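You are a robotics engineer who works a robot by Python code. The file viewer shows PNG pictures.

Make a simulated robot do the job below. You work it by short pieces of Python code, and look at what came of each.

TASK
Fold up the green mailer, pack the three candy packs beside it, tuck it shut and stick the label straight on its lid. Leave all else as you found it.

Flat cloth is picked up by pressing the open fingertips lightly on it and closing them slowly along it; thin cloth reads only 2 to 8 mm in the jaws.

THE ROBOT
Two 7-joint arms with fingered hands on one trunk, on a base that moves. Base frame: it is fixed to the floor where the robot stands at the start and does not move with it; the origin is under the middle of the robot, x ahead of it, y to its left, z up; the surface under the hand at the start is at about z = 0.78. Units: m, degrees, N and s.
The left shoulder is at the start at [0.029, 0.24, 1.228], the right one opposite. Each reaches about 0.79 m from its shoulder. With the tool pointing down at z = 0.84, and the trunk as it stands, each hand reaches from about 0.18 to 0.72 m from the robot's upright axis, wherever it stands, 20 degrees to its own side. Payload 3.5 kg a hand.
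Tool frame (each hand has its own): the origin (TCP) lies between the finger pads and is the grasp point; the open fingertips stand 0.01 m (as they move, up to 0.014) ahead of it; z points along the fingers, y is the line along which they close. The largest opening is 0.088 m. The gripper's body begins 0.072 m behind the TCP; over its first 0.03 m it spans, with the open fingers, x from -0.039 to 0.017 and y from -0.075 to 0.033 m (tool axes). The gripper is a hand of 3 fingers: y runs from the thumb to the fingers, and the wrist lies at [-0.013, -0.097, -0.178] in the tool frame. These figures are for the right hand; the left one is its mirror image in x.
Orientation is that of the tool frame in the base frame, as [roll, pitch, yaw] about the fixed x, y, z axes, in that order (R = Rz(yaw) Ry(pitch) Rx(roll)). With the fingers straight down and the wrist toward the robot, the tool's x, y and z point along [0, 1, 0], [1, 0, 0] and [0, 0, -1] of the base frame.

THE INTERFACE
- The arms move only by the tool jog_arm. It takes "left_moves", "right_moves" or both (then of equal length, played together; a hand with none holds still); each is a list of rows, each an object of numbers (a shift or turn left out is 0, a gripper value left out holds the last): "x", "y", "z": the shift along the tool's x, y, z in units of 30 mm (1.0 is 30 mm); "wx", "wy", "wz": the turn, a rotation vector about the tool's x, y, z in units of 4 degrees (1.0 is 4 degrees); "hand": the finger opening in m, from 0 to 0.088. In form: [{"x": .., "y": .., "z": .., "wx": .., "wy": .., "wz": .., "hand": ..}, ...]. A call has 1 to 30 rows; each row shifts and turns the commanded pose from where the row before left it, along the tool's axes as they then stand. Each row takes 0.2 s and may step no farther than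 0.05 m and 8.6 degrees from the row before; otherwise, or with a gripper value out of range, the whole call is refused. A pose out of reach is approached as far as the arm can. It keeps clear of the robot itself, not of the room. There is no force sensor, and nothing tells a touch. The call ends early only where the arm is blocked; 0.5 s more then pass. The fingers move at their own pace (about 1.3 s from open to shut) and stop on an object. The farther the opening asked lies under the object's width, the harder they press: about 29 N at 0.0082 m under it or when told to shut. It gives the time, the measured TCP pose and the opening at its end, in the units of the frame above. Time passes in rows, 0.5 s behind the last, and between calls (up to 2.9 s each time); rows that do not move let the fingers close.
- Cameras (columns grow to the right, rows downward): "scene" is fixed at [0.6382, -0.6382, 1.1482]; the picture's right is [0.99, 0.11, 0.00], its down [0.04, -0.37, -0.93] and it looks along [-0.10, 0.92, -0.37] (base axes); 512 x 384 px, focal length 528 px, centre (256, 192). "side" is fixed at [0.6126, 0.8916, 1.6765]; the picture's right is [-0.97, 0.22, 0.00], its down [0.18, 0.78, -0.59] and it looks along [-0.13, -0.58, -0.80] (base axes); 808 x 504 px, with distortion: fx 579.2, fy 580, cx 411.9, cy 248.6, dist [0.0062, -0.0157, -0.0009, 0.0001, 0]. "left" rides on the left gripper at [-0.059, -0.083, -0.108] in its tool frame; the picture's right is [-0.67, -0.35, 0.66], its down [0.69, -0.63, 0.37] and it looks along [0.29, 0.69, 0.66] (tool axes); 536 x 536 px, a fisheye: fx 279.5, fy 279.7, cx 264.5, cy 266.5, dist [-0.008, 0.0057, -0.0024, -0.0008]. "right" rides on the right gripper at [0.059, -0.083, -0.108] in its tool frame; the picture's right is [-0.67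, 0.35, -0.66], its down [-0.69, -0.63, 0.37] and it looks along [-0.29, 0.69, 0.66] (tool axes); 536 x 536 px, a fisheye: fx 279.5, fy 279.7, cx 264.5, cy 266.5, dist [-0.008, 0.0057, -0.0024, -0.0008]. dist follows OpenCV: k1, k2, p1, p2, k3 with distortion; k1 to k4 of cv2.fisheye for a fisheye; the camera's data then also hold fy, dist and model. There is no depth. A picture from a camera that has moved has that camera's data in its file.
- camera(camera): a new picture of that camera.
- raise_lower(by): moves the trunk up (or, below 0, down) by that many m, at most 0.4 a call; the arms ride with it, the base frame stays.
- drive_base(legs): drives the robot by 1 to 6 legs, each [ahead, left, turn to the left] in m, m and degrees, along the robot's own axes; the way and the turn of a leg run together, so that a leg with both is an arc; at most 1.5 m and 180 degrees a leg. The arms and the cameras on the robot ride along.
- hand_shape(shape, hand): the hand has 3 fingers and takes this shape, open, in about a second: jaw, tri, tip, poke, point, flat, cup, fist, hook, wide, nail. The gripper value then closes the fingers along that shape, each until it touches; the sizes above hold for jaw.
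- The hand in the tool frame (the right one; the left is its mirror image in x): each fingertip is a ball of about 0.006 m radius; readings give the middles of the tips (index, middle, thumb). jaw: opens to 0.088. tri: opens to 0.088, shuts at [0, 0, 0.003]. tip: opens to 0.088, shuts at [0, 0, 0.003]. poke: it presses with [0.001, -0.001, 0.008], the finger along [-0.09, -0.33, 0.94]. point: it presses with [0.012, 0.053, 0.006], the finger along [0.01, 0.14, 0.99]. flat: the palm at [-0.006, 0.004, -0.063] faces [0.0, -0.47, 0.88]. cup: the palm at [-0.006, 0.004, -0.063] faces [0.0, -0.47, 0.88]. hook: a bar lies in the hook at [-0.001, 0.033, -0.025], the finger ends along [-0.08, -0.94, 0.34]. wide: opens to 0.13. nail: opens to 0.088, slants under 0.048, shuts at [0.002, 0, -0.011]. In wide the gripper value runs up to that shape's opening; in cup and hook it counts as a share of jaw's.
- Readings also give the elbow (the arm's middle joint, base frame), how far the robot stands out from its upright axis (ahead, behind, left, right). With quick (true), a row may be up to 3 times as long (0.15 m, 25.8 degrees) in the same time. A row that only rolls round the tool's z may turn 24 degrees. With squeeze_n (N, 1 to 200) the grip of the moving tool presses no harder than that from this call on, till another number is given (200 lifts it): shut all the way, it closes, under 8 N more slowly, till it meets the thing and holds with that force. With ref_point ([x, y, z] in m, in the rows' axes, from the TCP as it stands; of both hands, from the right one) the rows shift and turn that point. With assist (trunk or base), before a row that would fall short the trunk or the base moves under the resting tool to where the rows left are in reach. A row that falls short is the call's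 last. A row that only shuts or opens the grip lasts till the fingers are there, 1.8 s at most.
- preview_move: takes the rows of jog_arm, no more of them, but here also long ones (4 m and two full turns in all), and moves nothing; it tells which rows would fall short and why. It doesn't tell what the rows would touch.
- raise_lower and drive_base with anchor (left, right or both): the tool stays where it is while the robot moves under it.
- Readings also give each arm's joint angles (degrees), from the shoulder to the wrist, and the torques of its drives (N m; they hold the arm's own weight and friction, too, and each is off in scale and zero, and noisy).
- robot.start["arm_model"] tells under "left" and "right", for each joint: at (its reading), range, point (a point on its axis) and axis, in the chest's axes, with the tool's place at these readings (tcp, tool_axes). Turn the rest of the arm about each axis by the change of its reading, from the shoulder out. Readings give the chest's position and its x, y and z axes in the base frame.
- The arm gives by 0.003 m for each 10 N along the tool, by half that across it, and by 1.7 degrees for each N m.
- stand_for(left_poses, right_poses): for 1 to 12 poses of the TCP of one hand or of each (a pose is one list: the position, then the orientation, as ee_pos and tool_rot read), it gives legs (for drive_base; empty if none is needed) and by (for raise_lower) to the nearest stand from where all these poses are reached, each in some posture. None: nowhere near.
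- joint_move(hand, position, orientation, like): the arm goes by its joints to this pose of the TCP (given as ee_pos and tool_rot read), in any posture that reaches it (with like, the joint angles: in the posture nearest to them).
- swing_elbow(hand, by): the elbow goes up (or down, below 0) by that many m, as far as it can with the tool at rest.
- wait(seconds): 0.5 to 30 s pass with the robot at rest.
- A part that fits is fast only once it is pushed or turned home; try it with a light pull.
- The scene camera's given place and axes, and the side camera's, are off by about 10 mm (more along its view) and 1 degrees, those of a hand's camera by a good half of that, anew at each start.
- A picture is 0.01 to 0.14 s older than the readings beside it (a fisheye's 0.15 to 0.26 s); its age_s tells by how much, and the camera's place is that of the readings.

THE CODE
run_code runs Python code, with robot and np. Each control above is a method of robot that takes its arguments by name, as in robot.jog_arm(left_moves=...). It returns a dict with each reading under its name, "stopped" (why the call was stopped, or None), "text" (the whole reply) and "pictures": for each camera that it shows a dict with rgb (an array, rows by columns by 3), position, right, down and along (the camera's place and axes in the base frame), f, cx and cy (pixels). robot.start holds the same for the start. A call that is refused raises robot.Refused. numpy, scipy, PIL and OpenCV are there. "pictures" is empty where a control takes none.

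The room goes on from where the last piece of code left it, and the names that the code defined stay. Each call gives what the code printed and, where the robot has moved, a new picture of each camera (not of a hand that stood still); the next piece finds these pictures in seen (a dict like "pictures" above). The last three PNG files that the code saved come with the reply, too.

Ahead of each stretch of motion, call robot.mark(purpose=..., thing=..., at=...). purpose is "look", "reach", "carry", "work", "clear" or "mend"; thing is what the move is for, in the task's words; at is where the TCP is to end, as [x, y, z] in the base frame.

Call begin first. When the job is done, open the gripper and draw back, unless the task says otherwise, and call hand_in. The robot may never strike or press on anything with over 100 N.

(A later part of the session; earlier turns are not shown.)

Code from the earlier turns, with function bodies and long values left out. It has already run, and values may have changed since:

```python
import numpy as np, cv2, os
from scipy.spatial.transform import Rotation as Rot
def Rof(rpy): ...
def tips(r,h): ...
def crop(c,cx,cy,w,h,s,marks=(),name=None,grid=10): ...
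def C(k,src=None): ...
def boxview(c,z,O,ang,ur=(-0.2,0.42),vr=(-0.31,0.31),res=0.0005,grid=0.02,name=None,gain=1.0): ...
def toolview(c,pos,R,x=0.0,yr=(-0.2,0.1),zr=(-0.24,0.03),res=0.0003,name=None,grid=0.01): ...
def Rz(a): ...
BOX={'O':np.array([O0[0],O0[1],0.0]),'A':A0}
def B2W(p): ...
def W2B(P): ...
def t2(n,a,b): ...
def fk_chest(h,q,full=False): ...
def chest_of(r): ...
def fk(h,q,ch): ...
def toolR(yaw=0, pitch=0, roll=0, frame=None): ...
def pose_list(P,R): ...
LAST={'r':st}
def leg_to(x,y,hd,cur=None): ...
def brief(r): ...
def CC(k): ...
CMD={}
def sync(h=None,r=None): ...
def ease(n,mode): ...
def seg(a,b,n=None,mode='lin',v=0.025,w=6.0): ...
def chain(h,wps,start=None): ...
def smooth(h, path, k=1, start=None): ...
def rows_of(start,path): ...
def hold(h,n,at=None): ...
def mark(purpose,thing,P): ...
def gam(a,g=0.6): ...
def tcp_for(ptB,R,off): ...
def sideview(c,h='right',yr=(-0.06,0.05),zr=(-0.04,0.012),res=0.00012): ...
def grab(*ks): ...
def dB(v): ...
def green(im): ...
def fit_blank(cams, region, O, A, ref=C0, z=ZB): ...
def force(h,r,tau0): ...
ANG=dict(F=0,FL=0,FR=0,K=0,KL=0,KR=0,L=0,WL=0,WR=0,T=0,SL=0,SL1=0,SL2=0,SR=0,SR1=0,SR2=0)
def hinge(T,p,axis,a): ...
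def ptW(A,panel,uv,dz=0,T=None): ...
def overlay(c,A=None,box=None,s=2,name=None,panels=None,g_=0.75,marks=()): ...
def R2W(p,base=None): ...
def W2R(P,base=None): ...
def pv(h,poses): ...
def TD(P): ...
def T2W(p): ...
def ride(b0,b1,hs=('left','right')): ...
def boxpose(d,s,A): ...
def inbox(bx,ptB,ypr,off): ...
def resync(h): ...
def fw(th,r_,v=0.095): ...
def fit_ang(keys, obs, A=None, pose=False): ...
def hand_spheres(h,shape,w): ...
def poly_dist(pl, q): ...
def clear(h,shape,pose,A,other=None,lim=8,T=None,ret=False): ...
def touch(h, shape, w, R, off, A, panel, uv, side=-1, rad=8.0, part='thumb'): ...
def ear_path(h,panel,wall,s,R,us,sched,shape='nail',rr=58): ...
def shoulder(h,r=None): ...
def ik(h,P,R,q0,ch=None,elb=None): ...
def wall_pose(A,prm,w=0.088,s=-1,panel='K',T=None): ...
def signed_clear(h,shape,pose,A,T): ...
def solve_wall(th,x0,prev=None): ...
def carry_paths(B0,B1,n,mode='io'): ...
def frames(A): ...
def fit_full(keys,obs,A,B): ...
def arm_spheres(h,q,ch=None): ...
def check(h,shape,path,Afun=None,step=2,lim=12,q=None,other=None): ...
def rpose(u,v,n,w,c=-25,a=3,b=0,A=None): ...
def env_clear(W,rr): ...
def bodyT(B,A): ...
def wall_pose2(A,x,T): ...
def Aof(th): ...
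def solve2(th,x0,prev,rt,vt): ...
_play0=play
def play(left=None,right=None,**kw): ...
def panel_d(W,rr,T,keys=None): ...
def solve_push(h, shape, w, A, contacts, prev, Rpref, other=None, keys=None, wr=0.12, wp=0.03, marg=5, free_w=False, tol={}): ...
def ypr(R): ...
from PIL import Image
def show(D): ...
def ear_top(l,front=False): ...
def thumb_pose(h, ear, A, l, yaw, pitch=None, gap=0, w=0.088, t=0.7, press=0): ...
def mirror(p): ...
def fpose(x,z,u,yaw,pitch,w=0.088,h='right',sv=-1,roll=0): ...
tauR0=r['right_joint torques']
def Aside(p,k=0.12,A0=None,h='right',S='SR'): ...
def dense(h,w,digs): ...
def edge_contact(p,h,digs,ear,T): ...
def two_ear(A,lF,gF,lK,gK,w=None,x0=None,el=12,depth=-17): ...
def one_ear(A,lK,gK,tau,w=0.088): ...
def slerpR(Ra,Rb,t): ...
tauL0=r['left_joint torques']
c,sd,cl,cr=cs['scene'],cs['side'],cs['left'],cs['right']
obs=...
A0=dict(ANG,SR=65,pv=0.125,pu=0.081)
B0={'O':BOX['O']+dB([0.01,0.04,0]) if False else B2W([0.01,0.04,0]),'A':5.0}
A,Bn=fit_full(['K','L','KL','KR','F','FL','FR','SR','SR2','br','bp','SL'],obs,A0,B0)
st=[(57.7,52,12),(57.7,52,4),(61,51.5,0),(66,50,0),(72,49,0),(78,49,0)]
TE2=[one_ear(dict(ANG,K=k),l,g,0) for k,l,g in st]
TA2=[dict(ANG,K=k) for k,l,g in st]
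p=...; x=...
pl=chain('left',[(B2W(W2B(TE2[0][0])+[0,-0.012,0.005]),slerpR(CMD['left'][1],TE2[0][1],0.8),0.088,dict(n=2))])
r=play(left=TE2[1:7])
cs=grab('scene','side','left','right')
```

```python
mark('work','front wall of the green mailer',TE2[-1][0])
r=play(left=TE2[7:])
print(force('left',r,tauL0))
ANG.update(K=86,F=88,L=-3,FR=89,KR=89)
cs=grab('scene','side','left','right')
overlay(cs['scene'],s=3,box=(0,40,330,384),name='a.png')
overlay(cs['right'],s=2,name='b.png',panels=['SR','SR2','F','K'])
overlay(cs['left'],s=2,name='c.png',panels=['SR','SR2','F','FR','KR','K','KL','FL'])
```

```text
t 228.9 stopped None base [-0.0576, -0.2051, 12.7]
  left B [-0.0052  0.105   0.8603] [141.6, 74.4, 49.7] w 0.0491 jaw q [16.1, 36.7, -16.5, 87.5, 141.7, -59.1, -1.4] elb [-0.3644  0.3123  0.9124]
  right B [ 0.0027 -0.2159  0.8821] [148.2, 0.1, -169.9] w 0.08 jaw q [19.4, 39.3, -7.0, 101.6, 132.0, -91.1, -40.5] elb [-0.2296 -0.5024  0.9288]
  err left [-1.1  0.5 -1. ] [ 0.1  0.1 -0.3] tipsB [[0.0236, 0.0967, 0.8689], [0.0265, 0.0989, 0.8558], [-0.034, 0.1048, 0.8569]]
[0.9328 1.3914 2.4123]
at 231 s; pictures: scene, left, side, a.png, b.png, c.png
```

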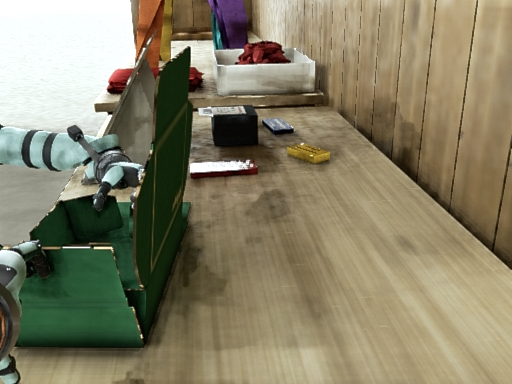

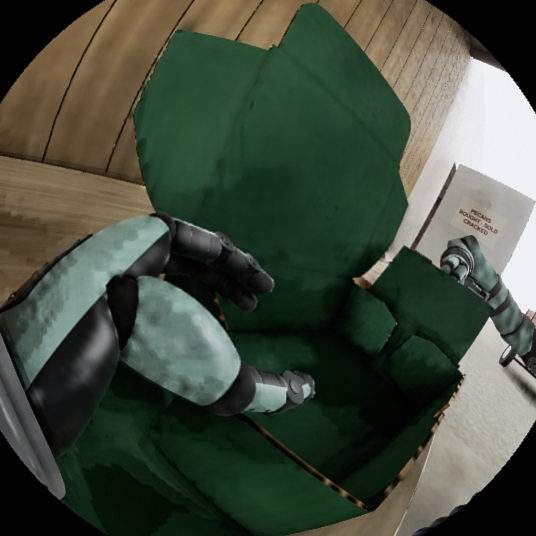

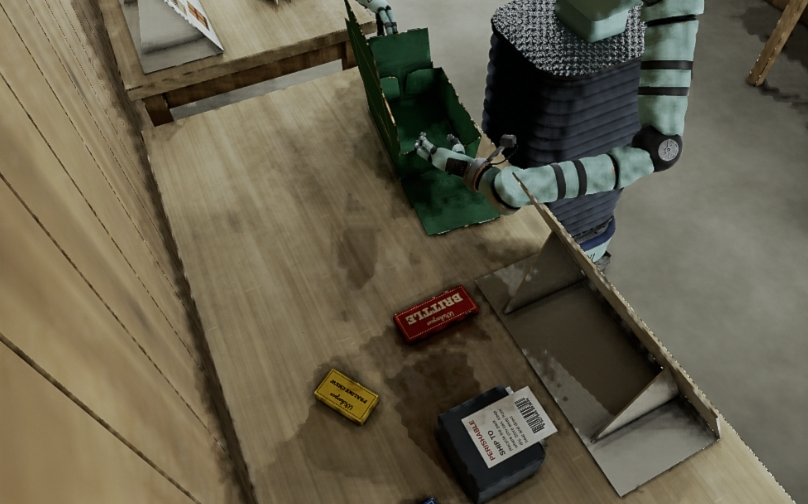

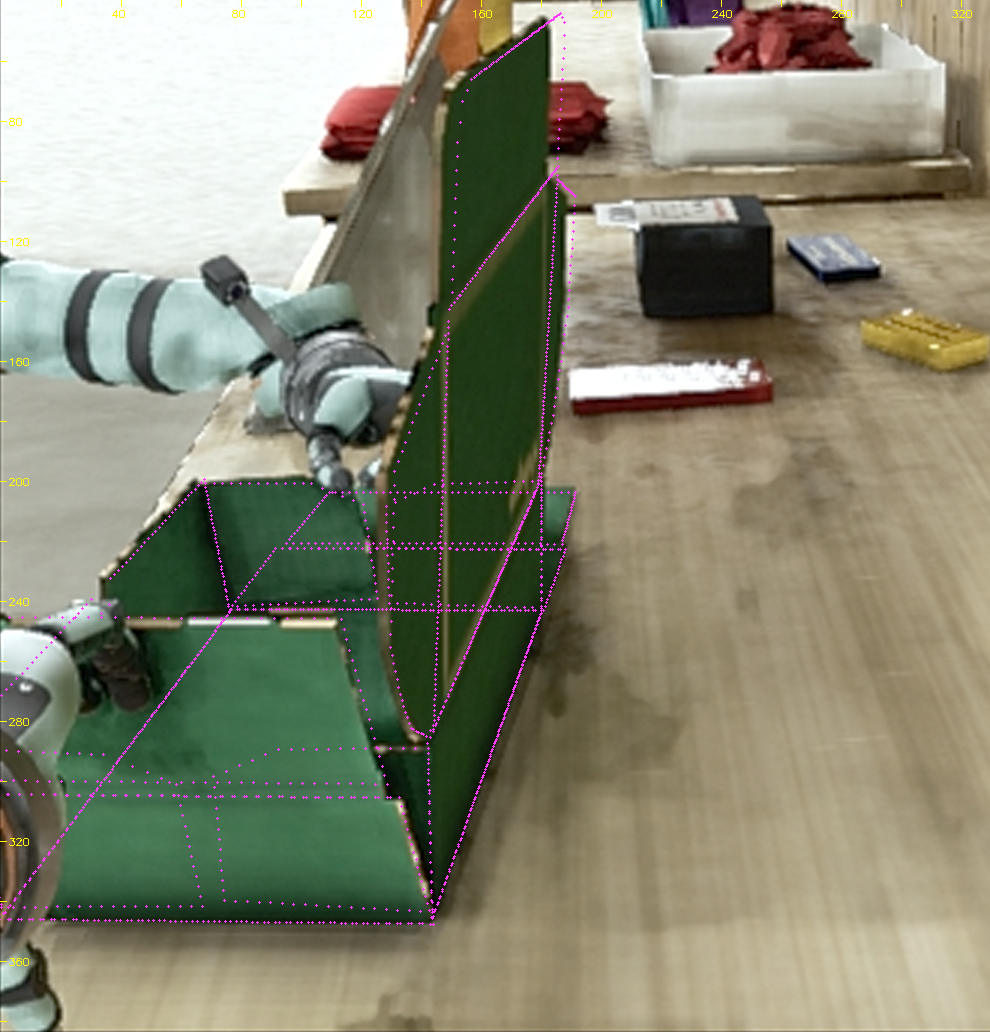

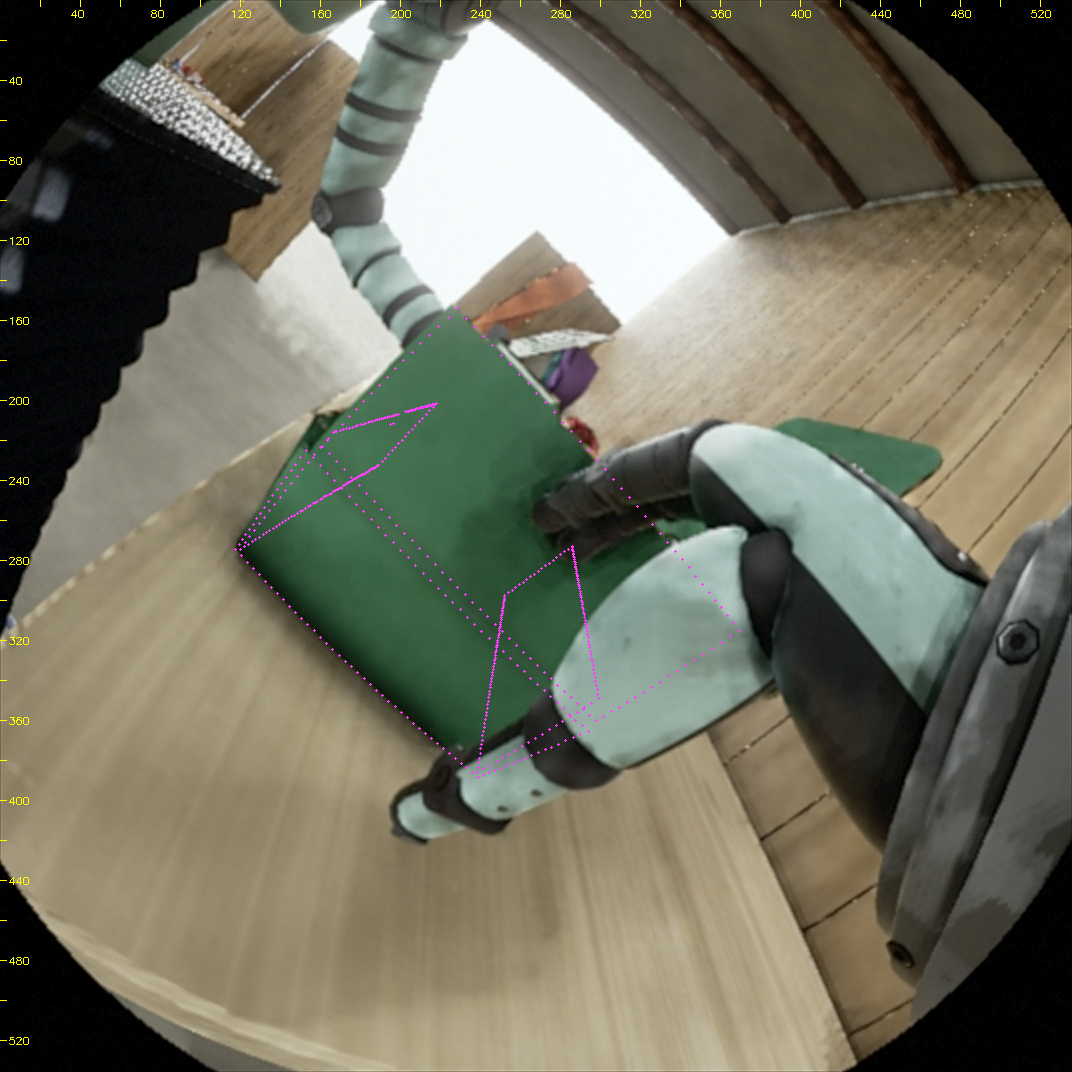

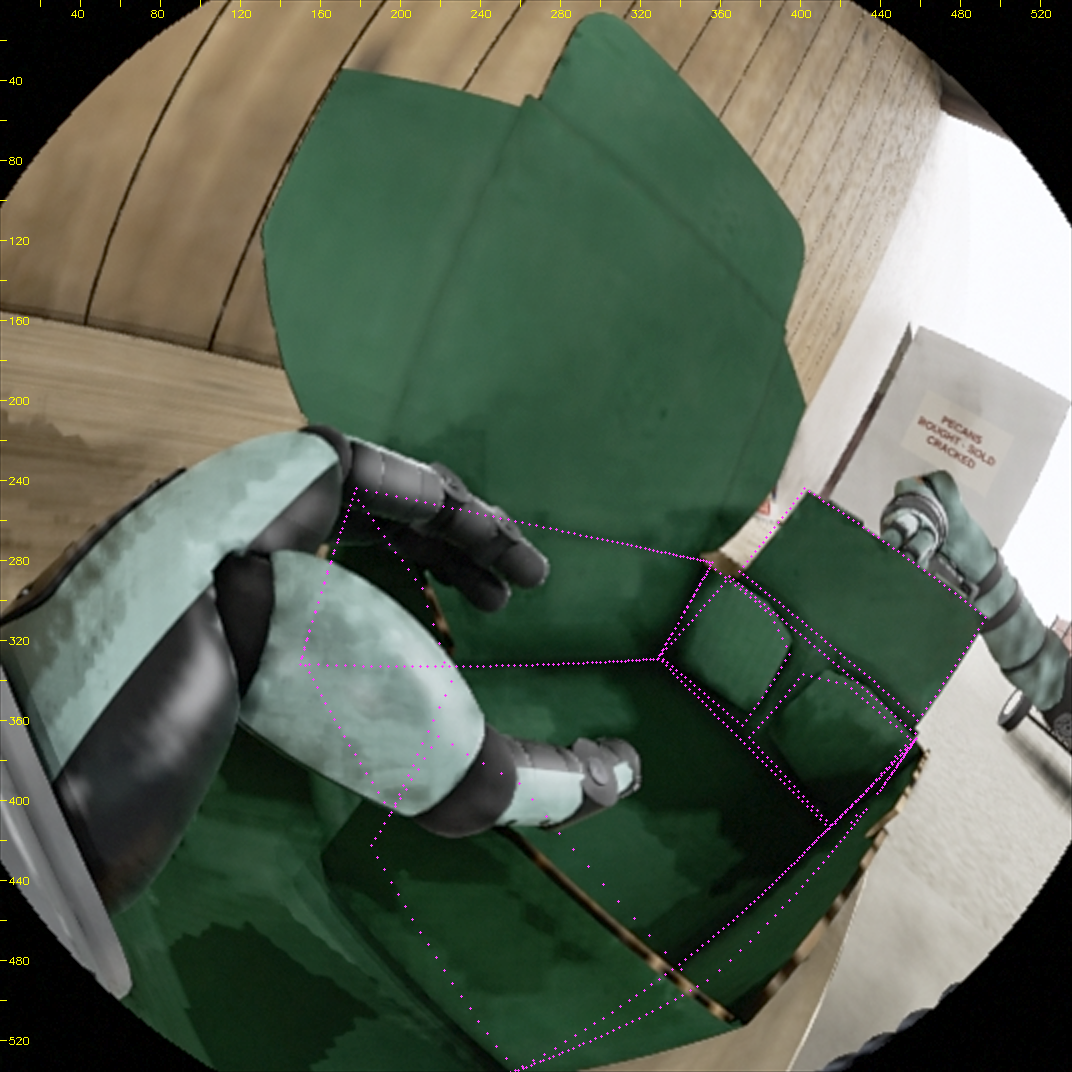

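```python
c,sd,cl,cr=cs['scene'],cs['side'],cs['left'],cs['right']
obs=[(cl,'F',(-155.5,122),(372,511)),(cl,'F',(-155.5,-122),(462,376)),(cl,'FL',(-84,199),(163,428)),(cl,'KR',(138,-199),(395,322)),(cl,'KR',(84,-199),(376,362)),(cl,'FR',(-137,-199),(414,334)),(cl,'FR',(-84,-199),(387,366)),(c,'F',(-155.5,122),(66,200)),(cr,'F',(-155.5,-122),(157,205.5)),(c,'K',(157,-122),(142.5,288)),(c,'T',(385,92),(181,46)),(cl,'WL',(286,180),(170,34))]
A=fit_ang(['F','FL','FR','K','KR','L'],obs)
Image.fromarray(gam(crop(cl,400,350,140,140,7),0.5)).save('a.png')
Image.fromarray(gam(crop(sd,430,120,140,140,7),0.5)).save('b.png')
r=LAST['r']; pm=[np.array(r['left_ee_pos']),Rof(r['left_tool_rot']),0.0491]; T=frames(A)
print(edge_contact(pm,'left',('thumb',),'FL',T),edge_contact(pm,'left',('middle',),'KL',T),r['left_fingertips'])
```

```text
{'F': np.float64(80.0), 'FL': np.float64(72.0), 'FR': np.float64(77.6), 'K': np.float64(83.4), 'KR': np.float64(84.2), 'L': np.float64(0.7)} [-3.1  0.1  1.3 -0.9 -1.  -2.   0.8  0.9 -2.  -2.7  1.8  0.9 -1.6 -3.7 -5.1 -0.1  0.6  2.7  2.8 -0.4  4.4 -2.2  5.7 -5.9]
(np.float64(-1.3608925469680688), np.float64(62.604894843209536), np.float64(-30.751136363636363)) (np.float64(-3.209963072557922), np.float64(55.10114776406027), np.float64(-17.66578282828283)) [[-0.0044, 0.0306, 0.0037], [0.0091, 0.031, 0.0041], [-0.0022, -0.0287, 0.0034]]
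at 231 s; pictures: a.png, b.png
```

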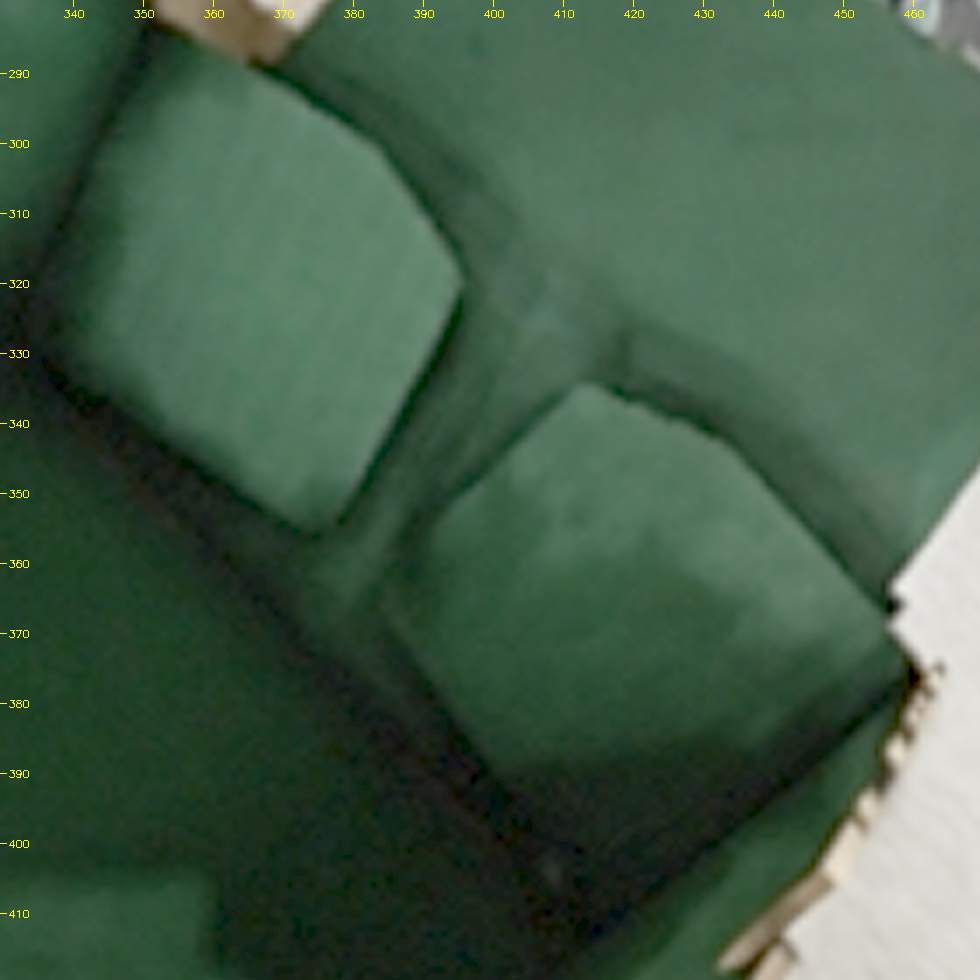

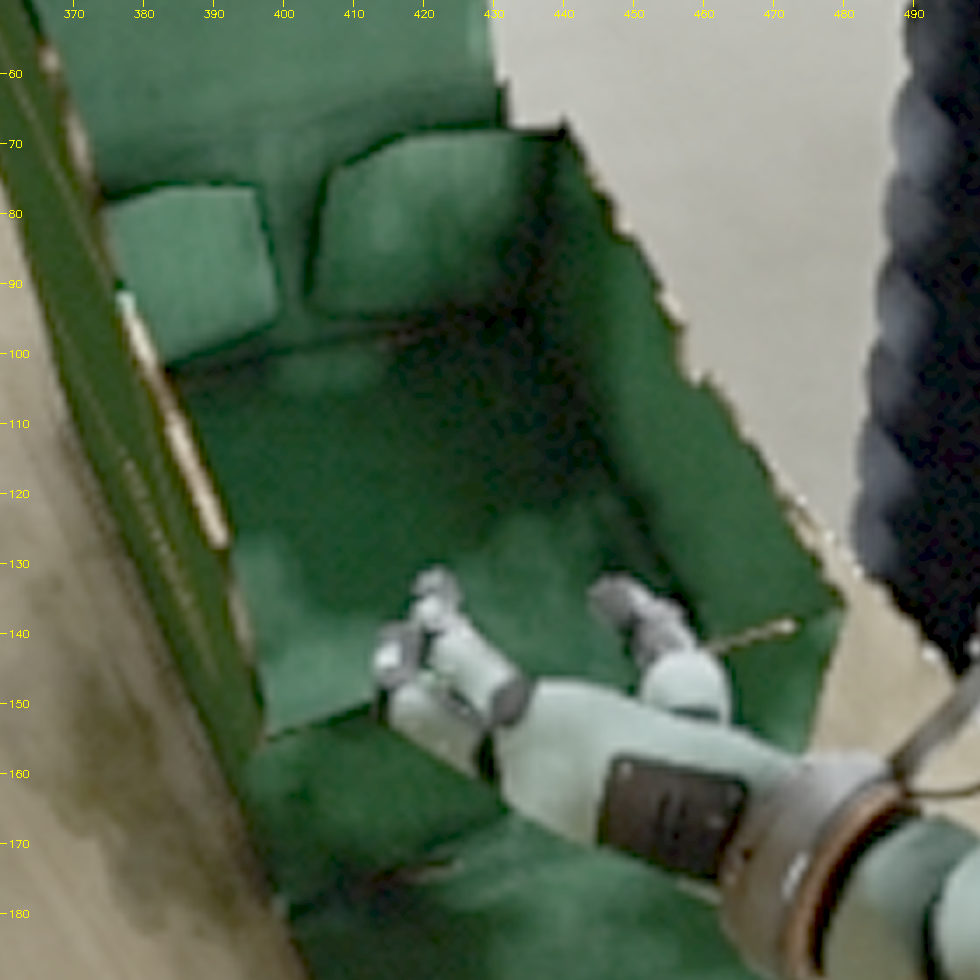

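```python
ANG.update(F=81,FL=72,FR=82,K=84,KR=85,L=0.5,KL=95)
A_=dict(ANG,F=88.5,FL=76,K=87.5)
pL,x,a,b=two_ear(A_,60,-2,54,-2.5,el=5,depth=-25); print(np.round(x,1),np.round(a,1),np.round(b,1), clear('left','jaw',pL,A_,lim=15))
pl=chain('left',[(*pL,dict(n=3))])
def roll_tip(ph,r_,al=90):
    a=np.radians(al); d=lambda t:np.array([np.cos(np.radians(t)),np.sin(np.radians(t))])
    return 74*d(al)+7*d(al+ph/2)+r_*d(al+ph)+7.3*d(al+ph-90)
def two_pt(tip,thumb,u,h='right',sv=-1):
    # fingertips and thumb tip at given (x,z)
    dv=np.array(tip)-np.array(thumb); w=np.clip((np.linalg.norm(dv)-13)/(99.5-13)*0.088,0,0.088)
    return fpose(tip[0],tip[1],u,-90*sv,np.degrees(np.arctan2(dv[1],-dv[0]))+1.0*w/0.088,w,h,sv)
RO=[];RA=[]
for (x_,z_),al in (((36,130),76),((24,134),81),((12,136.5),85),((0,137.5),88)):
    RO.append(fpose(x_,z_,-4,90+(x_/48*5),32)); RA.append(dict(A_,SR=al,SR1=6,SR2=6,FR=90,KR=90))
for ph,r_,pt,w in ((22,57,33,0.088),(34,54.5,34,0.088),(46,52,35,0.086),(58,50,35,0.08),(70,48,35,0.073),(81,47,34,0.066)):
    t=roll_tip(ph,r_); RO.append(fpose(t[0],t[1],-4,90,pt,w)); RA.append(dict(A_,SR=90,SR1=ph/2,SR2=ph/2,FR=90,KR=90))
for ph,r_,zt in ((92,46,46),(104,45.5,44),(116,45,42),(128,45,39),(140,45,36),(151,45.5,33),(161,46,31)):
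    t=roll_tip(ph,r_); RO.append(two_pt(t,(8.3,zt),-4)); RA.append(dict(A_,SR=90,SR1=ph/2,SR2=ph/2,FR=90,KR=90))
for p in RO: print(np.round(W2B(p[0]),4),ypr(p[1]),round(p[2],4))
check('right','jaw',RO,lambda i:RA[i],step=1,lim=10,other=('left','jaw',pL))
```

```text
[ -1.5 101.9 858.7  -5.   16.1  20.2] [ -2.  60. -32.] [ -2.5  54.  -18. ] FL:thumb1=-3 KL:middle1=-2 SL2:wrist=7 table:wrist=9
[-0.0032 -0.2043  0.8877] [94, 32, 0] 0.088
[-0.0041 -0.1923  0.8917] [93, 32, 0] 0.088
[-0.0051 -0.1803  0.8942] [91, 32, 0] 0.088
[-0.006  -0.1683  0.8952] [90, 32, 0] 0.088
[-0.006  -0.152   0.8934] [90, 33, 0] 0.088
[-0.006  -0.141   0.8862] [90, 34, 0] 0.088
[-0.006  -0.1311  0.8778] [90, 35, 0] 0.086
[-0.006  -0.1218  0.8706] [90, 35, 0] 0.08
[-0.006  -0.1143  0.8628] [90, 35, 0] 0.073
[-0.006  -0.1087  0.8563] [90, 34, 0] 0.066
[-0.006  -0.1045  0.8491] [90, 34, 0] 0.059
[-0.006  -0.1042  0.8432] [90, 28, 0] 0.055
[-0.006  -0.1049  0.8374] [90, 22, 0] 0.05
[-0.006  -0.1064  0.8314] [90, 17, 0] 0.0446
[-0.006  -0.1088  0.8257] [90, 13, 0] 0.0382
[-0.006  -0.1115  0.8208] [90, 9, 0] 0.0315
[-0.006  -0.1146  0.8171] [90, 5, 0] 0.0246
0 [18, 38, -7, 105, 128, -88, -38]  SR2:middle0=7 
1 [19, 37, -8, 107, 125, -86, -36]  SR2:middle0=7 
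2 [19, 36, -8, 108, 122, -84, -34]  SR2:middle0=4 
3 [19, 35, -9, 110, 118, -82, -33]  SR2:middle0=-0 
4 [20, 32, -10, 109, 116, -81, -33]  SR2:middle0=-1 
5 [20, 30, -11, 108, 115, -80, -34]  SR2:middle0=-1 
6 [19, 28, -12, 106, 114, -80, -36]  SR2:middle0=-0 
7 [20, 27, -13, 105, 112, -79, -37]  SR2:middle0=-0 
8 [20, 25, -13, 104, 111, -78, -38]  SR2:middle0=-0 
9 [20, 25, -14, 103, 109, -78, -38]  SR:thumb0=7 SR2:middle0=-0 
10 [20, 24, -15, 102, 108, -78, -39]  FR:thumb0=3 KR:thumb0=9 SR:thumb0=0 SR2:middle0=0 
11 [22, 25, -17, 104, 103, -79, -33]  FR:thumb0=3 KR:thumb0=9 SR:thumb0=0 SR2:middle0=0 
12 [24, 26, -20, 105, 99, -81, -27]  FR:thumb0=3 KR:thumb0=9 SR:thumb0=0 SR2:index0=0 
13 [26, 27, -22, 105, 96, -83, -22]  FR:thumb0=3 KR:thumb0=9 SR:thumb0=0 SR2:index0=0 
14 [28, 28, -24, 105, 93, -85, -18]  FR:thumb0=3 KR:thumb0=9 SR:thumb0=0 SR2:index0=0 
15 [29, 29, -26, 105, 92, -87, -15]  FR:thumb0=3 KR:thumb0=9 SR:thumb0=0 SR2:index0=-0 
16 [31, 29, -28, 105, 90, -89, -12]  FR:thumb0=3 KR:thumb0=8 SR:thumb0=0 SR2:index0=-0 
16 [31, 29, -28, 105, 90, -89, -12]  FR:thumb0=3 KR:thumb0=8 SR:thumb0=0 SR2:index0=-0
at 231 s; pictures: none, as the robot has not moved
```

```python
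def ang_for(p,dig,ear,key,A,gap):
    for th in np.arange(95,70,-0.5):
        d=edge_contact(p,'left',(dig,),ear,frames(dict(A,**{key:th})))
        if d[0]<gap: return th,np.round(d,1)
b=W2B(CMD['left'][0]); 
print(ang_for(CMD['left'],'thumb','FL','F',ANG,-1),ang_for(CMD['left'],'middle','KL','K',ANG,-1))
for du,dv,dz,dw,dt in ((2,-4,-3,-10,2),(3,-4,-4,-8,2),(2,-4,-4,-10,3),(3,-5,-3.5,-12,2)):
    p=[B2W(b+np.array([du,dv,dz])/1000),CMD['left'][1]@Rot.from_euler('z',dt,degrees=True).as_matrix(),CMD['left'][2]+dw/1000]
    print(du,dv,dz,dw,dt,ang_for(p,'thumb','FL','F',dict(ANG,FL=75),-1),ang_for(p,'middle','KL','K',dict(ANG,KL=97),-1),clear('left','jaw',p,A_,lim=30))
```

```text
(np.float64(75.5), array([ -1. ,  70.7, -33.8])) (np.float64(86.0), array([ -1.1,  53.6, -13. ]))
2 -4 -3 -10 2 (np.float64(83.0), array([ -1.1,  62.6, -30.1])) (np.float64(88.5), array([ -1.1,  51.1, -14.8])) FL:thumb1=-0 KL:middle1=-1
3 -4 -4 -8 2 (np.float64(87.0), array([ -1. ,  58.2, -30.2])) (np.float64(89.5), array([ -1.3,  46.9, -17.1])) FL:thumb1=-1 KL:middle1=-2
2 -4 -4 -10 3 (np.float64(89.0), array([ -1.2,  55.2, -30.1])) (np.float64(89.0), array([ -1.1,  49.2, -17. ])) FL:thumb1=-2 KL:middle1=-2
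3 -5 -3.5 -12 2 (np.float64(82.0), array([ -1.1,  65.7, -33.2])) (np.float64(89.0), array([ -1.3,  49. , -16.9])) FL:thumb1=0 KL:middle1=-2
at 231 s; pictures: none, as the robot has not moved
```

```python
pL=[B2W(b+np.array([1.5,-4,-4])/1000),CMD['left'][1]@Rot.from_euler('z',3,degrees=True).as_matrix(),CMD['left'][2]-0.007]
mark('work','front wall of the green mailer',pL[0])
r=play(left=chain('left',[(*pL,dict(n=3))]))
print(force('left',r,tauL0))
ANG.update(F=86,K=86.5,FL=75)
cs=grab('scene','side','left','right')
overlay(cs['scene'],s=3,box=(0,40,330,384),name='a.png')
overlay(cs['left'],s=2,name='c.png',panels=['SR','SR2','F','FR','KR','K','KL','FL'],g_=0.55)
```

```text
t 233.0 stopped None base [-0.0576, -0.2051, 12.7]
  left B [-0.003   0.1019  0.8569] [134.6, 72.2, 42.4] w 0.027 jaw q [16.5, 34.5, -15.6, 85.3, 142.7, -61.5, -5.0] elb [-0.3647  0.3077  0.9062]
  right B [ 0.0027 -0.2159  0.8821] [148.2, 0.1, -169.9] w 0.0797 jaw q [19.4, 39.3, -7.0, 101.6, 131.9, -91.1, -40.5] elb [-0.2296 -0.5024  0.9288]
  err left [-0.4  1.5 -0.4] [ 0.1  0.4 -0.3] tipsB [[0.0132, 0.0961, 0.8651], [0.0197, 0.0969, 0.852], [-0.0158, 0.1033, 0.8548]]
[2.3826 1.7384 4.2165]
at 235 s; pictures: scene, left, side, a.png, c.png
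```

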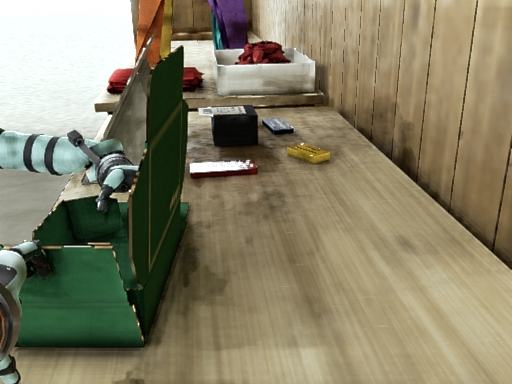

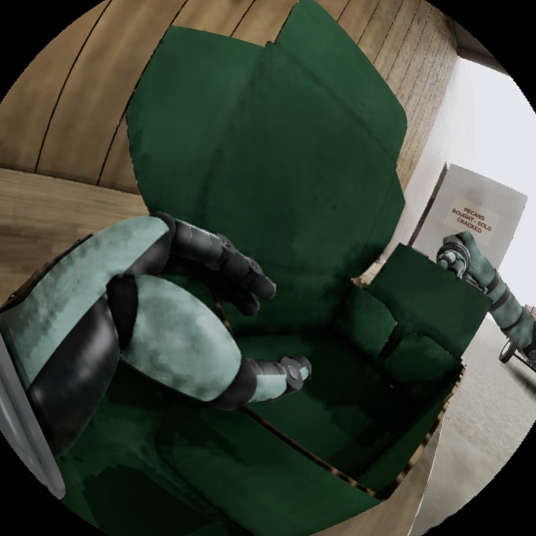

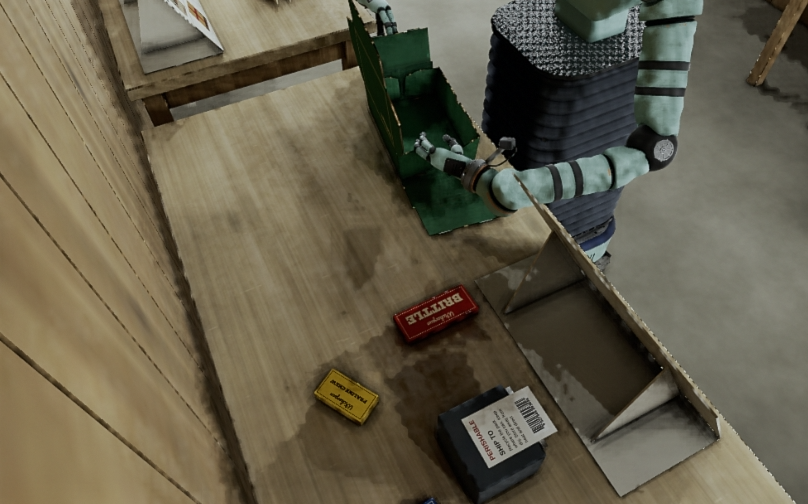

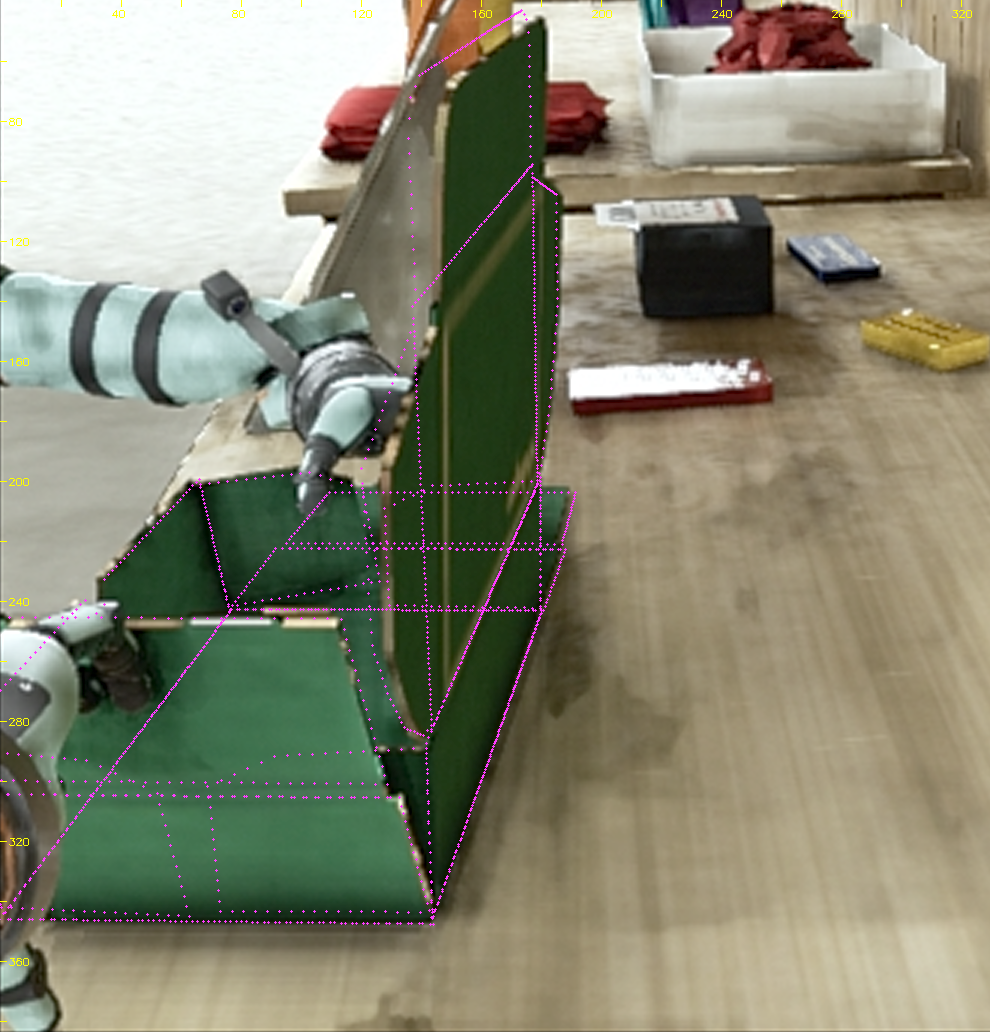

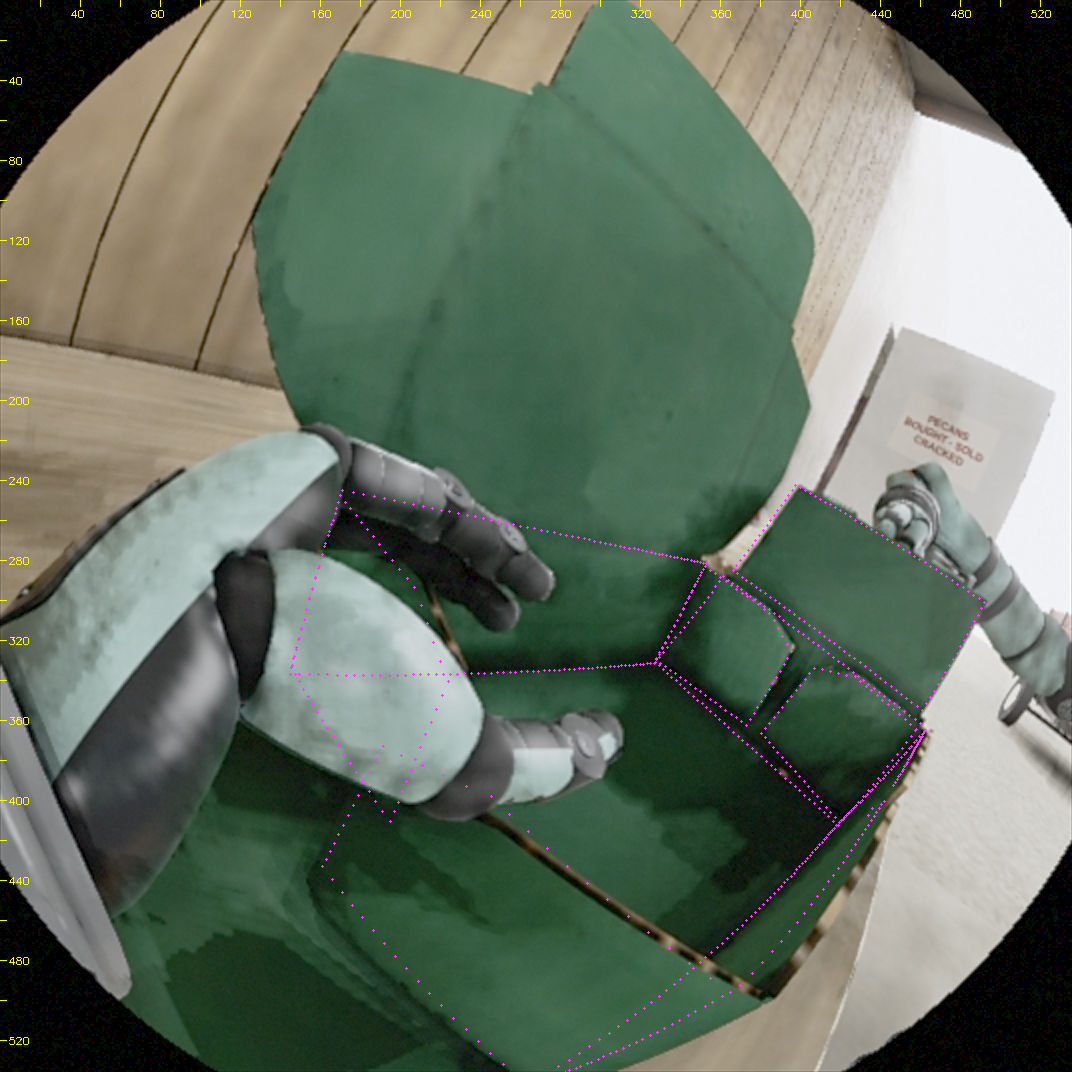

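```python
r=robot.wait(seconds=0.5); brief(r); print(np.round(W2B(tips(r,'left')),4), CMD['left'][2]); print(r['text'][:1500])
cs=grab('scene','side','left','right')
overlay(cs['scene'],s=7,box=(50,140,190,260),name='a.png',marks=list(tips(r,'left')),panels=['F','FL','KL'])
overlay(cs['left'],s=2,name='c.png',panels=['SR','SR2','F','FR','KR','K','KL','FL'],g_=0.55,marks=list(tips(r,'left')))
```

```text
t 237.6 stopped None base [-0.0577, -0.2051, 12.7]
  left B [-0.0031  0.102   0.857 ] [134.8, 72.2, 42.5] w 0.0367 jaw q [16.6, 34.6, -15.7, 85.4, 142.6, -61.5, -4.9] elb [-0.3651  0.3048  0.9104]
  right B [ 0.0026 -0.216   0.8821] [148.2, 0.1, -169.9] w 0.0801 jaw q [19.4, 39.3, -7.0, 101.6, 131.9, -91.1, -40.5] elb [-0.2296 -0.5024  0.9288]
[[ 0.0196  0.0949  0.8671]
 [ 0.023   0.096   0.8529]
 [-0.0268  0.103   0.8524]] 0.039229668508501556
time_s: 237.6
left_ee_pos: [0.356, 0.039, 0.857]
left_tool_rot: [134.8, 72.2, 42.5]
left_gripper_width: 0.0367
left_shape: jaw
left_fingertips: [[-0.0055, 0.0251, 0.0027], [0.0091, 0.0252, 0.0044], [-0.0011, -0.024, 0.0021]]
left_joint angles: [16.6, 34.6, -15.7, 85.4, 142.6, -61.5, -4.9]
left_joint torques: [4.6, 5.74, 1.77, 2.52, -0.37, -0.41, -0.17]
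left_elbow: [-0.02, 0.2145, 0.9104]
right_ee_pos: [0.3852, -0.2777, 0.8821]
right_tool_rot: [148.2, 0.1, -169.9]
right_gripper_width: 0.0801
right_shape: jaw
right_fingertips: [[0.0046, 0.0491, 0.0016], [-0.0084, 0.0501, 0.0032], [-0.0006, -0.0499, 0.0005]]
right_joint angles: [19.4, 39.3, -7.0, 101.6, 131.9, -91.1, -40.5]
right_joint torques: [7.63, 6.23, 4.04, 4.08, 0.56, 0.43, 0.05]
right_elbow: [0.1748, -0.5805, 0.9288]
trunk travel left (down, up): [-0.234, 0.22]
robot x, y, heading: [-0.0577, -0.2051, 12.7]
stands out: [0.52, 0.259, 0.471, 0.494]
chest position: [-0.0485, -0.2, 1.1577]
chest axes: [[0.9672, 0.2176, -0.1308], [-0.2195, 0.9756, 0.0003], [0.1276, 0.0284, 0.9914]]
at 240 s; pictures: scene, side, a.png, c.png
```

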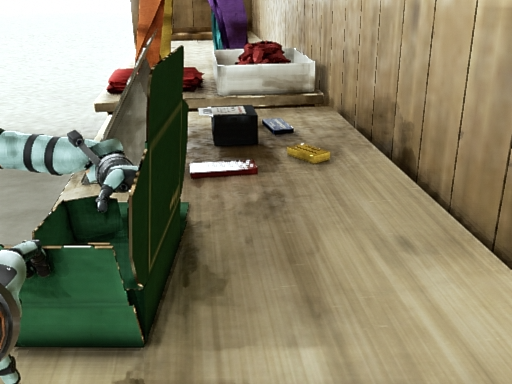

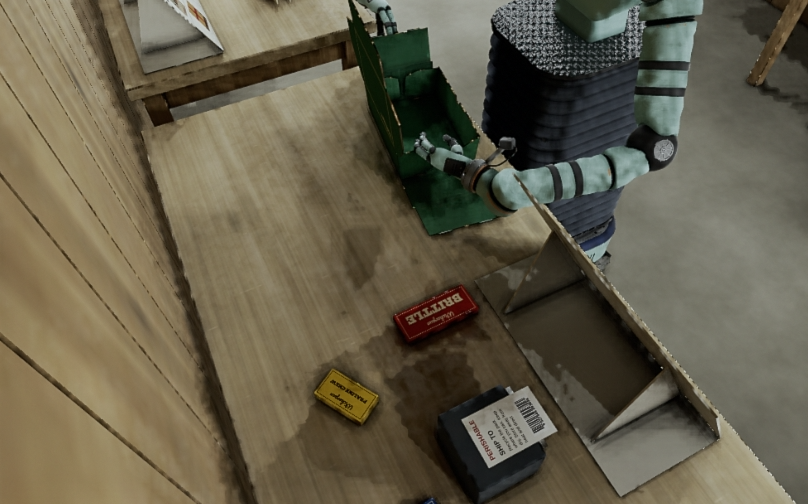

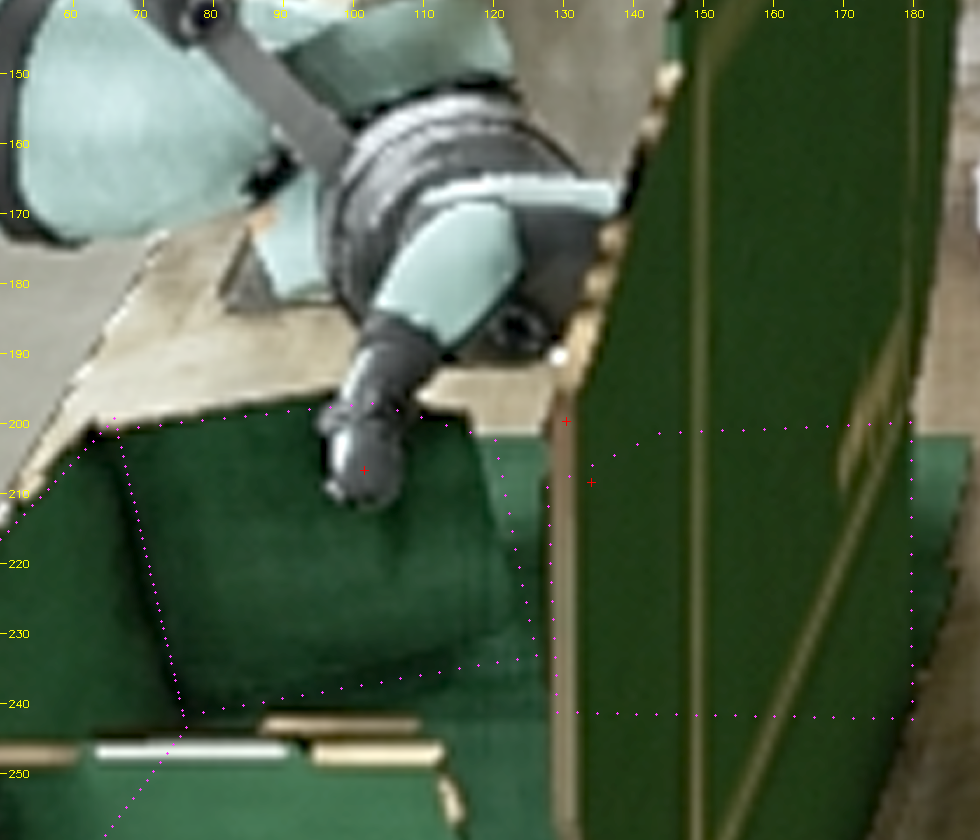

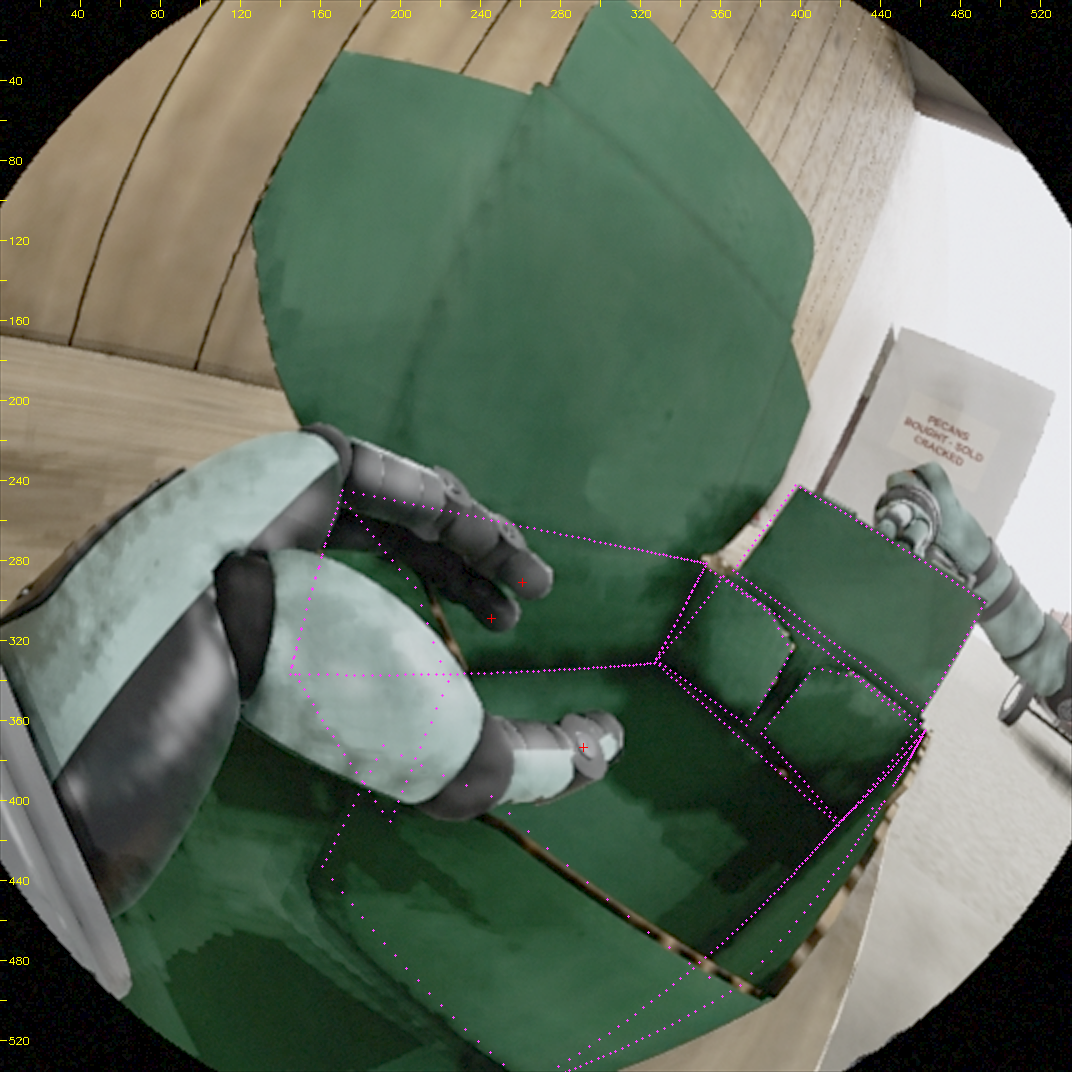

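```python
_play1=play
def play(left=None,right=None,**kw):
    # never ask for a change of the opening under 3.5 mm (it would go by way of a wider one)
    ps={}
    for h,p in (('left',left),('right',right)):
        if not p: continue
        cur=CMD[h]; out=[]
        for q in p: out.append(list(q))
        ps[h]=out
    n=max(len(p) for p in ps.values())
    for h in ps: ps[h]+=[list(ps[h][-1]) for i in range(n-len(ps[h]))]
    out={h:[] for h in ps}; cur={h:CMD[h] for h in ps}
    for i in range(n):
        k=1
        for h in ps:
            a,b=cur[h],ps[h][i]
            k=max(k,int(np.ceil(np.linalg.norm(b[0]-a[0])/0.048)),int(np.ceil(np.degrees(Rot.from_matrix(a[1].T@b[1]).magnitude())/8.45)))
        for h in ps: out[h]+=seg(cur[h],ps[h][i],n=k); cur[h]=out[h][-1]
    for h,p in out.items():
        w=CMD[h][2]; ws=[q[2] for q in p]
        for i,q in enumerate(p):
            # where this run of changes ends
            j=i
            while j+1<len(ws) and abs(ws[j+1]-ws[j])>1e-6 and (ws[j+1]-ws[j])*(ws[i]-w)>=0: j+=1
            t=ws[i]
            if abs(t-w)>=0.0035:
                w=ws[j] if abs(ws[j]-t)<0.0035 else t
            q[2]=float(np.clip(w,0,0.13))
    return _play0(out.get('left'),out.get('right'),**kw)
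ANG.update(F=83,K=85,FL=70,L=-0.5)
mark('work','right side wall of the green mailer',RO[9][0])
r=play(right=RO[:10])
print(force('right',r,tauR0))
ANG.update({k:RA[9][k] for k in ('SR','SR1','SR2','FR','KR')})
cs=grab('scene','side','left','right')
overlay(cs['scene'],s=3,box=(0,40,330,384),name='a.png')
overlay(cs['right'],s=2,name='b.png',panels=['SR','SR2','F','K'])
overlay(cs['left'],s=4,box=(290,220,536,470),name='c.png',panels=['SR','SR2','F','FR','KR','K'],g_=0.55)
```

```text
t 243.7 stopped None base [-0.0577, -0.2051, 12.7]
  left B [-0.0022  0.1014  0.8545] [134.0, 72.3, 42.1] w 0.039 jaw q [16.3, 34.4, -15.5, 85.4, 142.7, -61.4, -5.2] elb [-0.3639  0.309   0.9046]
  right B [-0.0072 -0.1075  0.855 ] [146.1, -0.3, -175.5] w 0.0662 jaw q [19.7, 24.1, -14.1, 103.9, 109.1, -79.0, -37.4] elb [-0.2366 -0.4317  0.8875]
  err right [-1.2  1.2 -1.3] [ 0.1  0.4 -0.1] tipsB [[-0.0123, -0.0747, 0.874], [0.002, -0.0704, 0.8759], [-0.0082, -0.1392, 0.832]]
[-3.958  -5.1778 -0.9299]
at 244 s; pictures: scene, right, side, a.png, b.png, c.png
```

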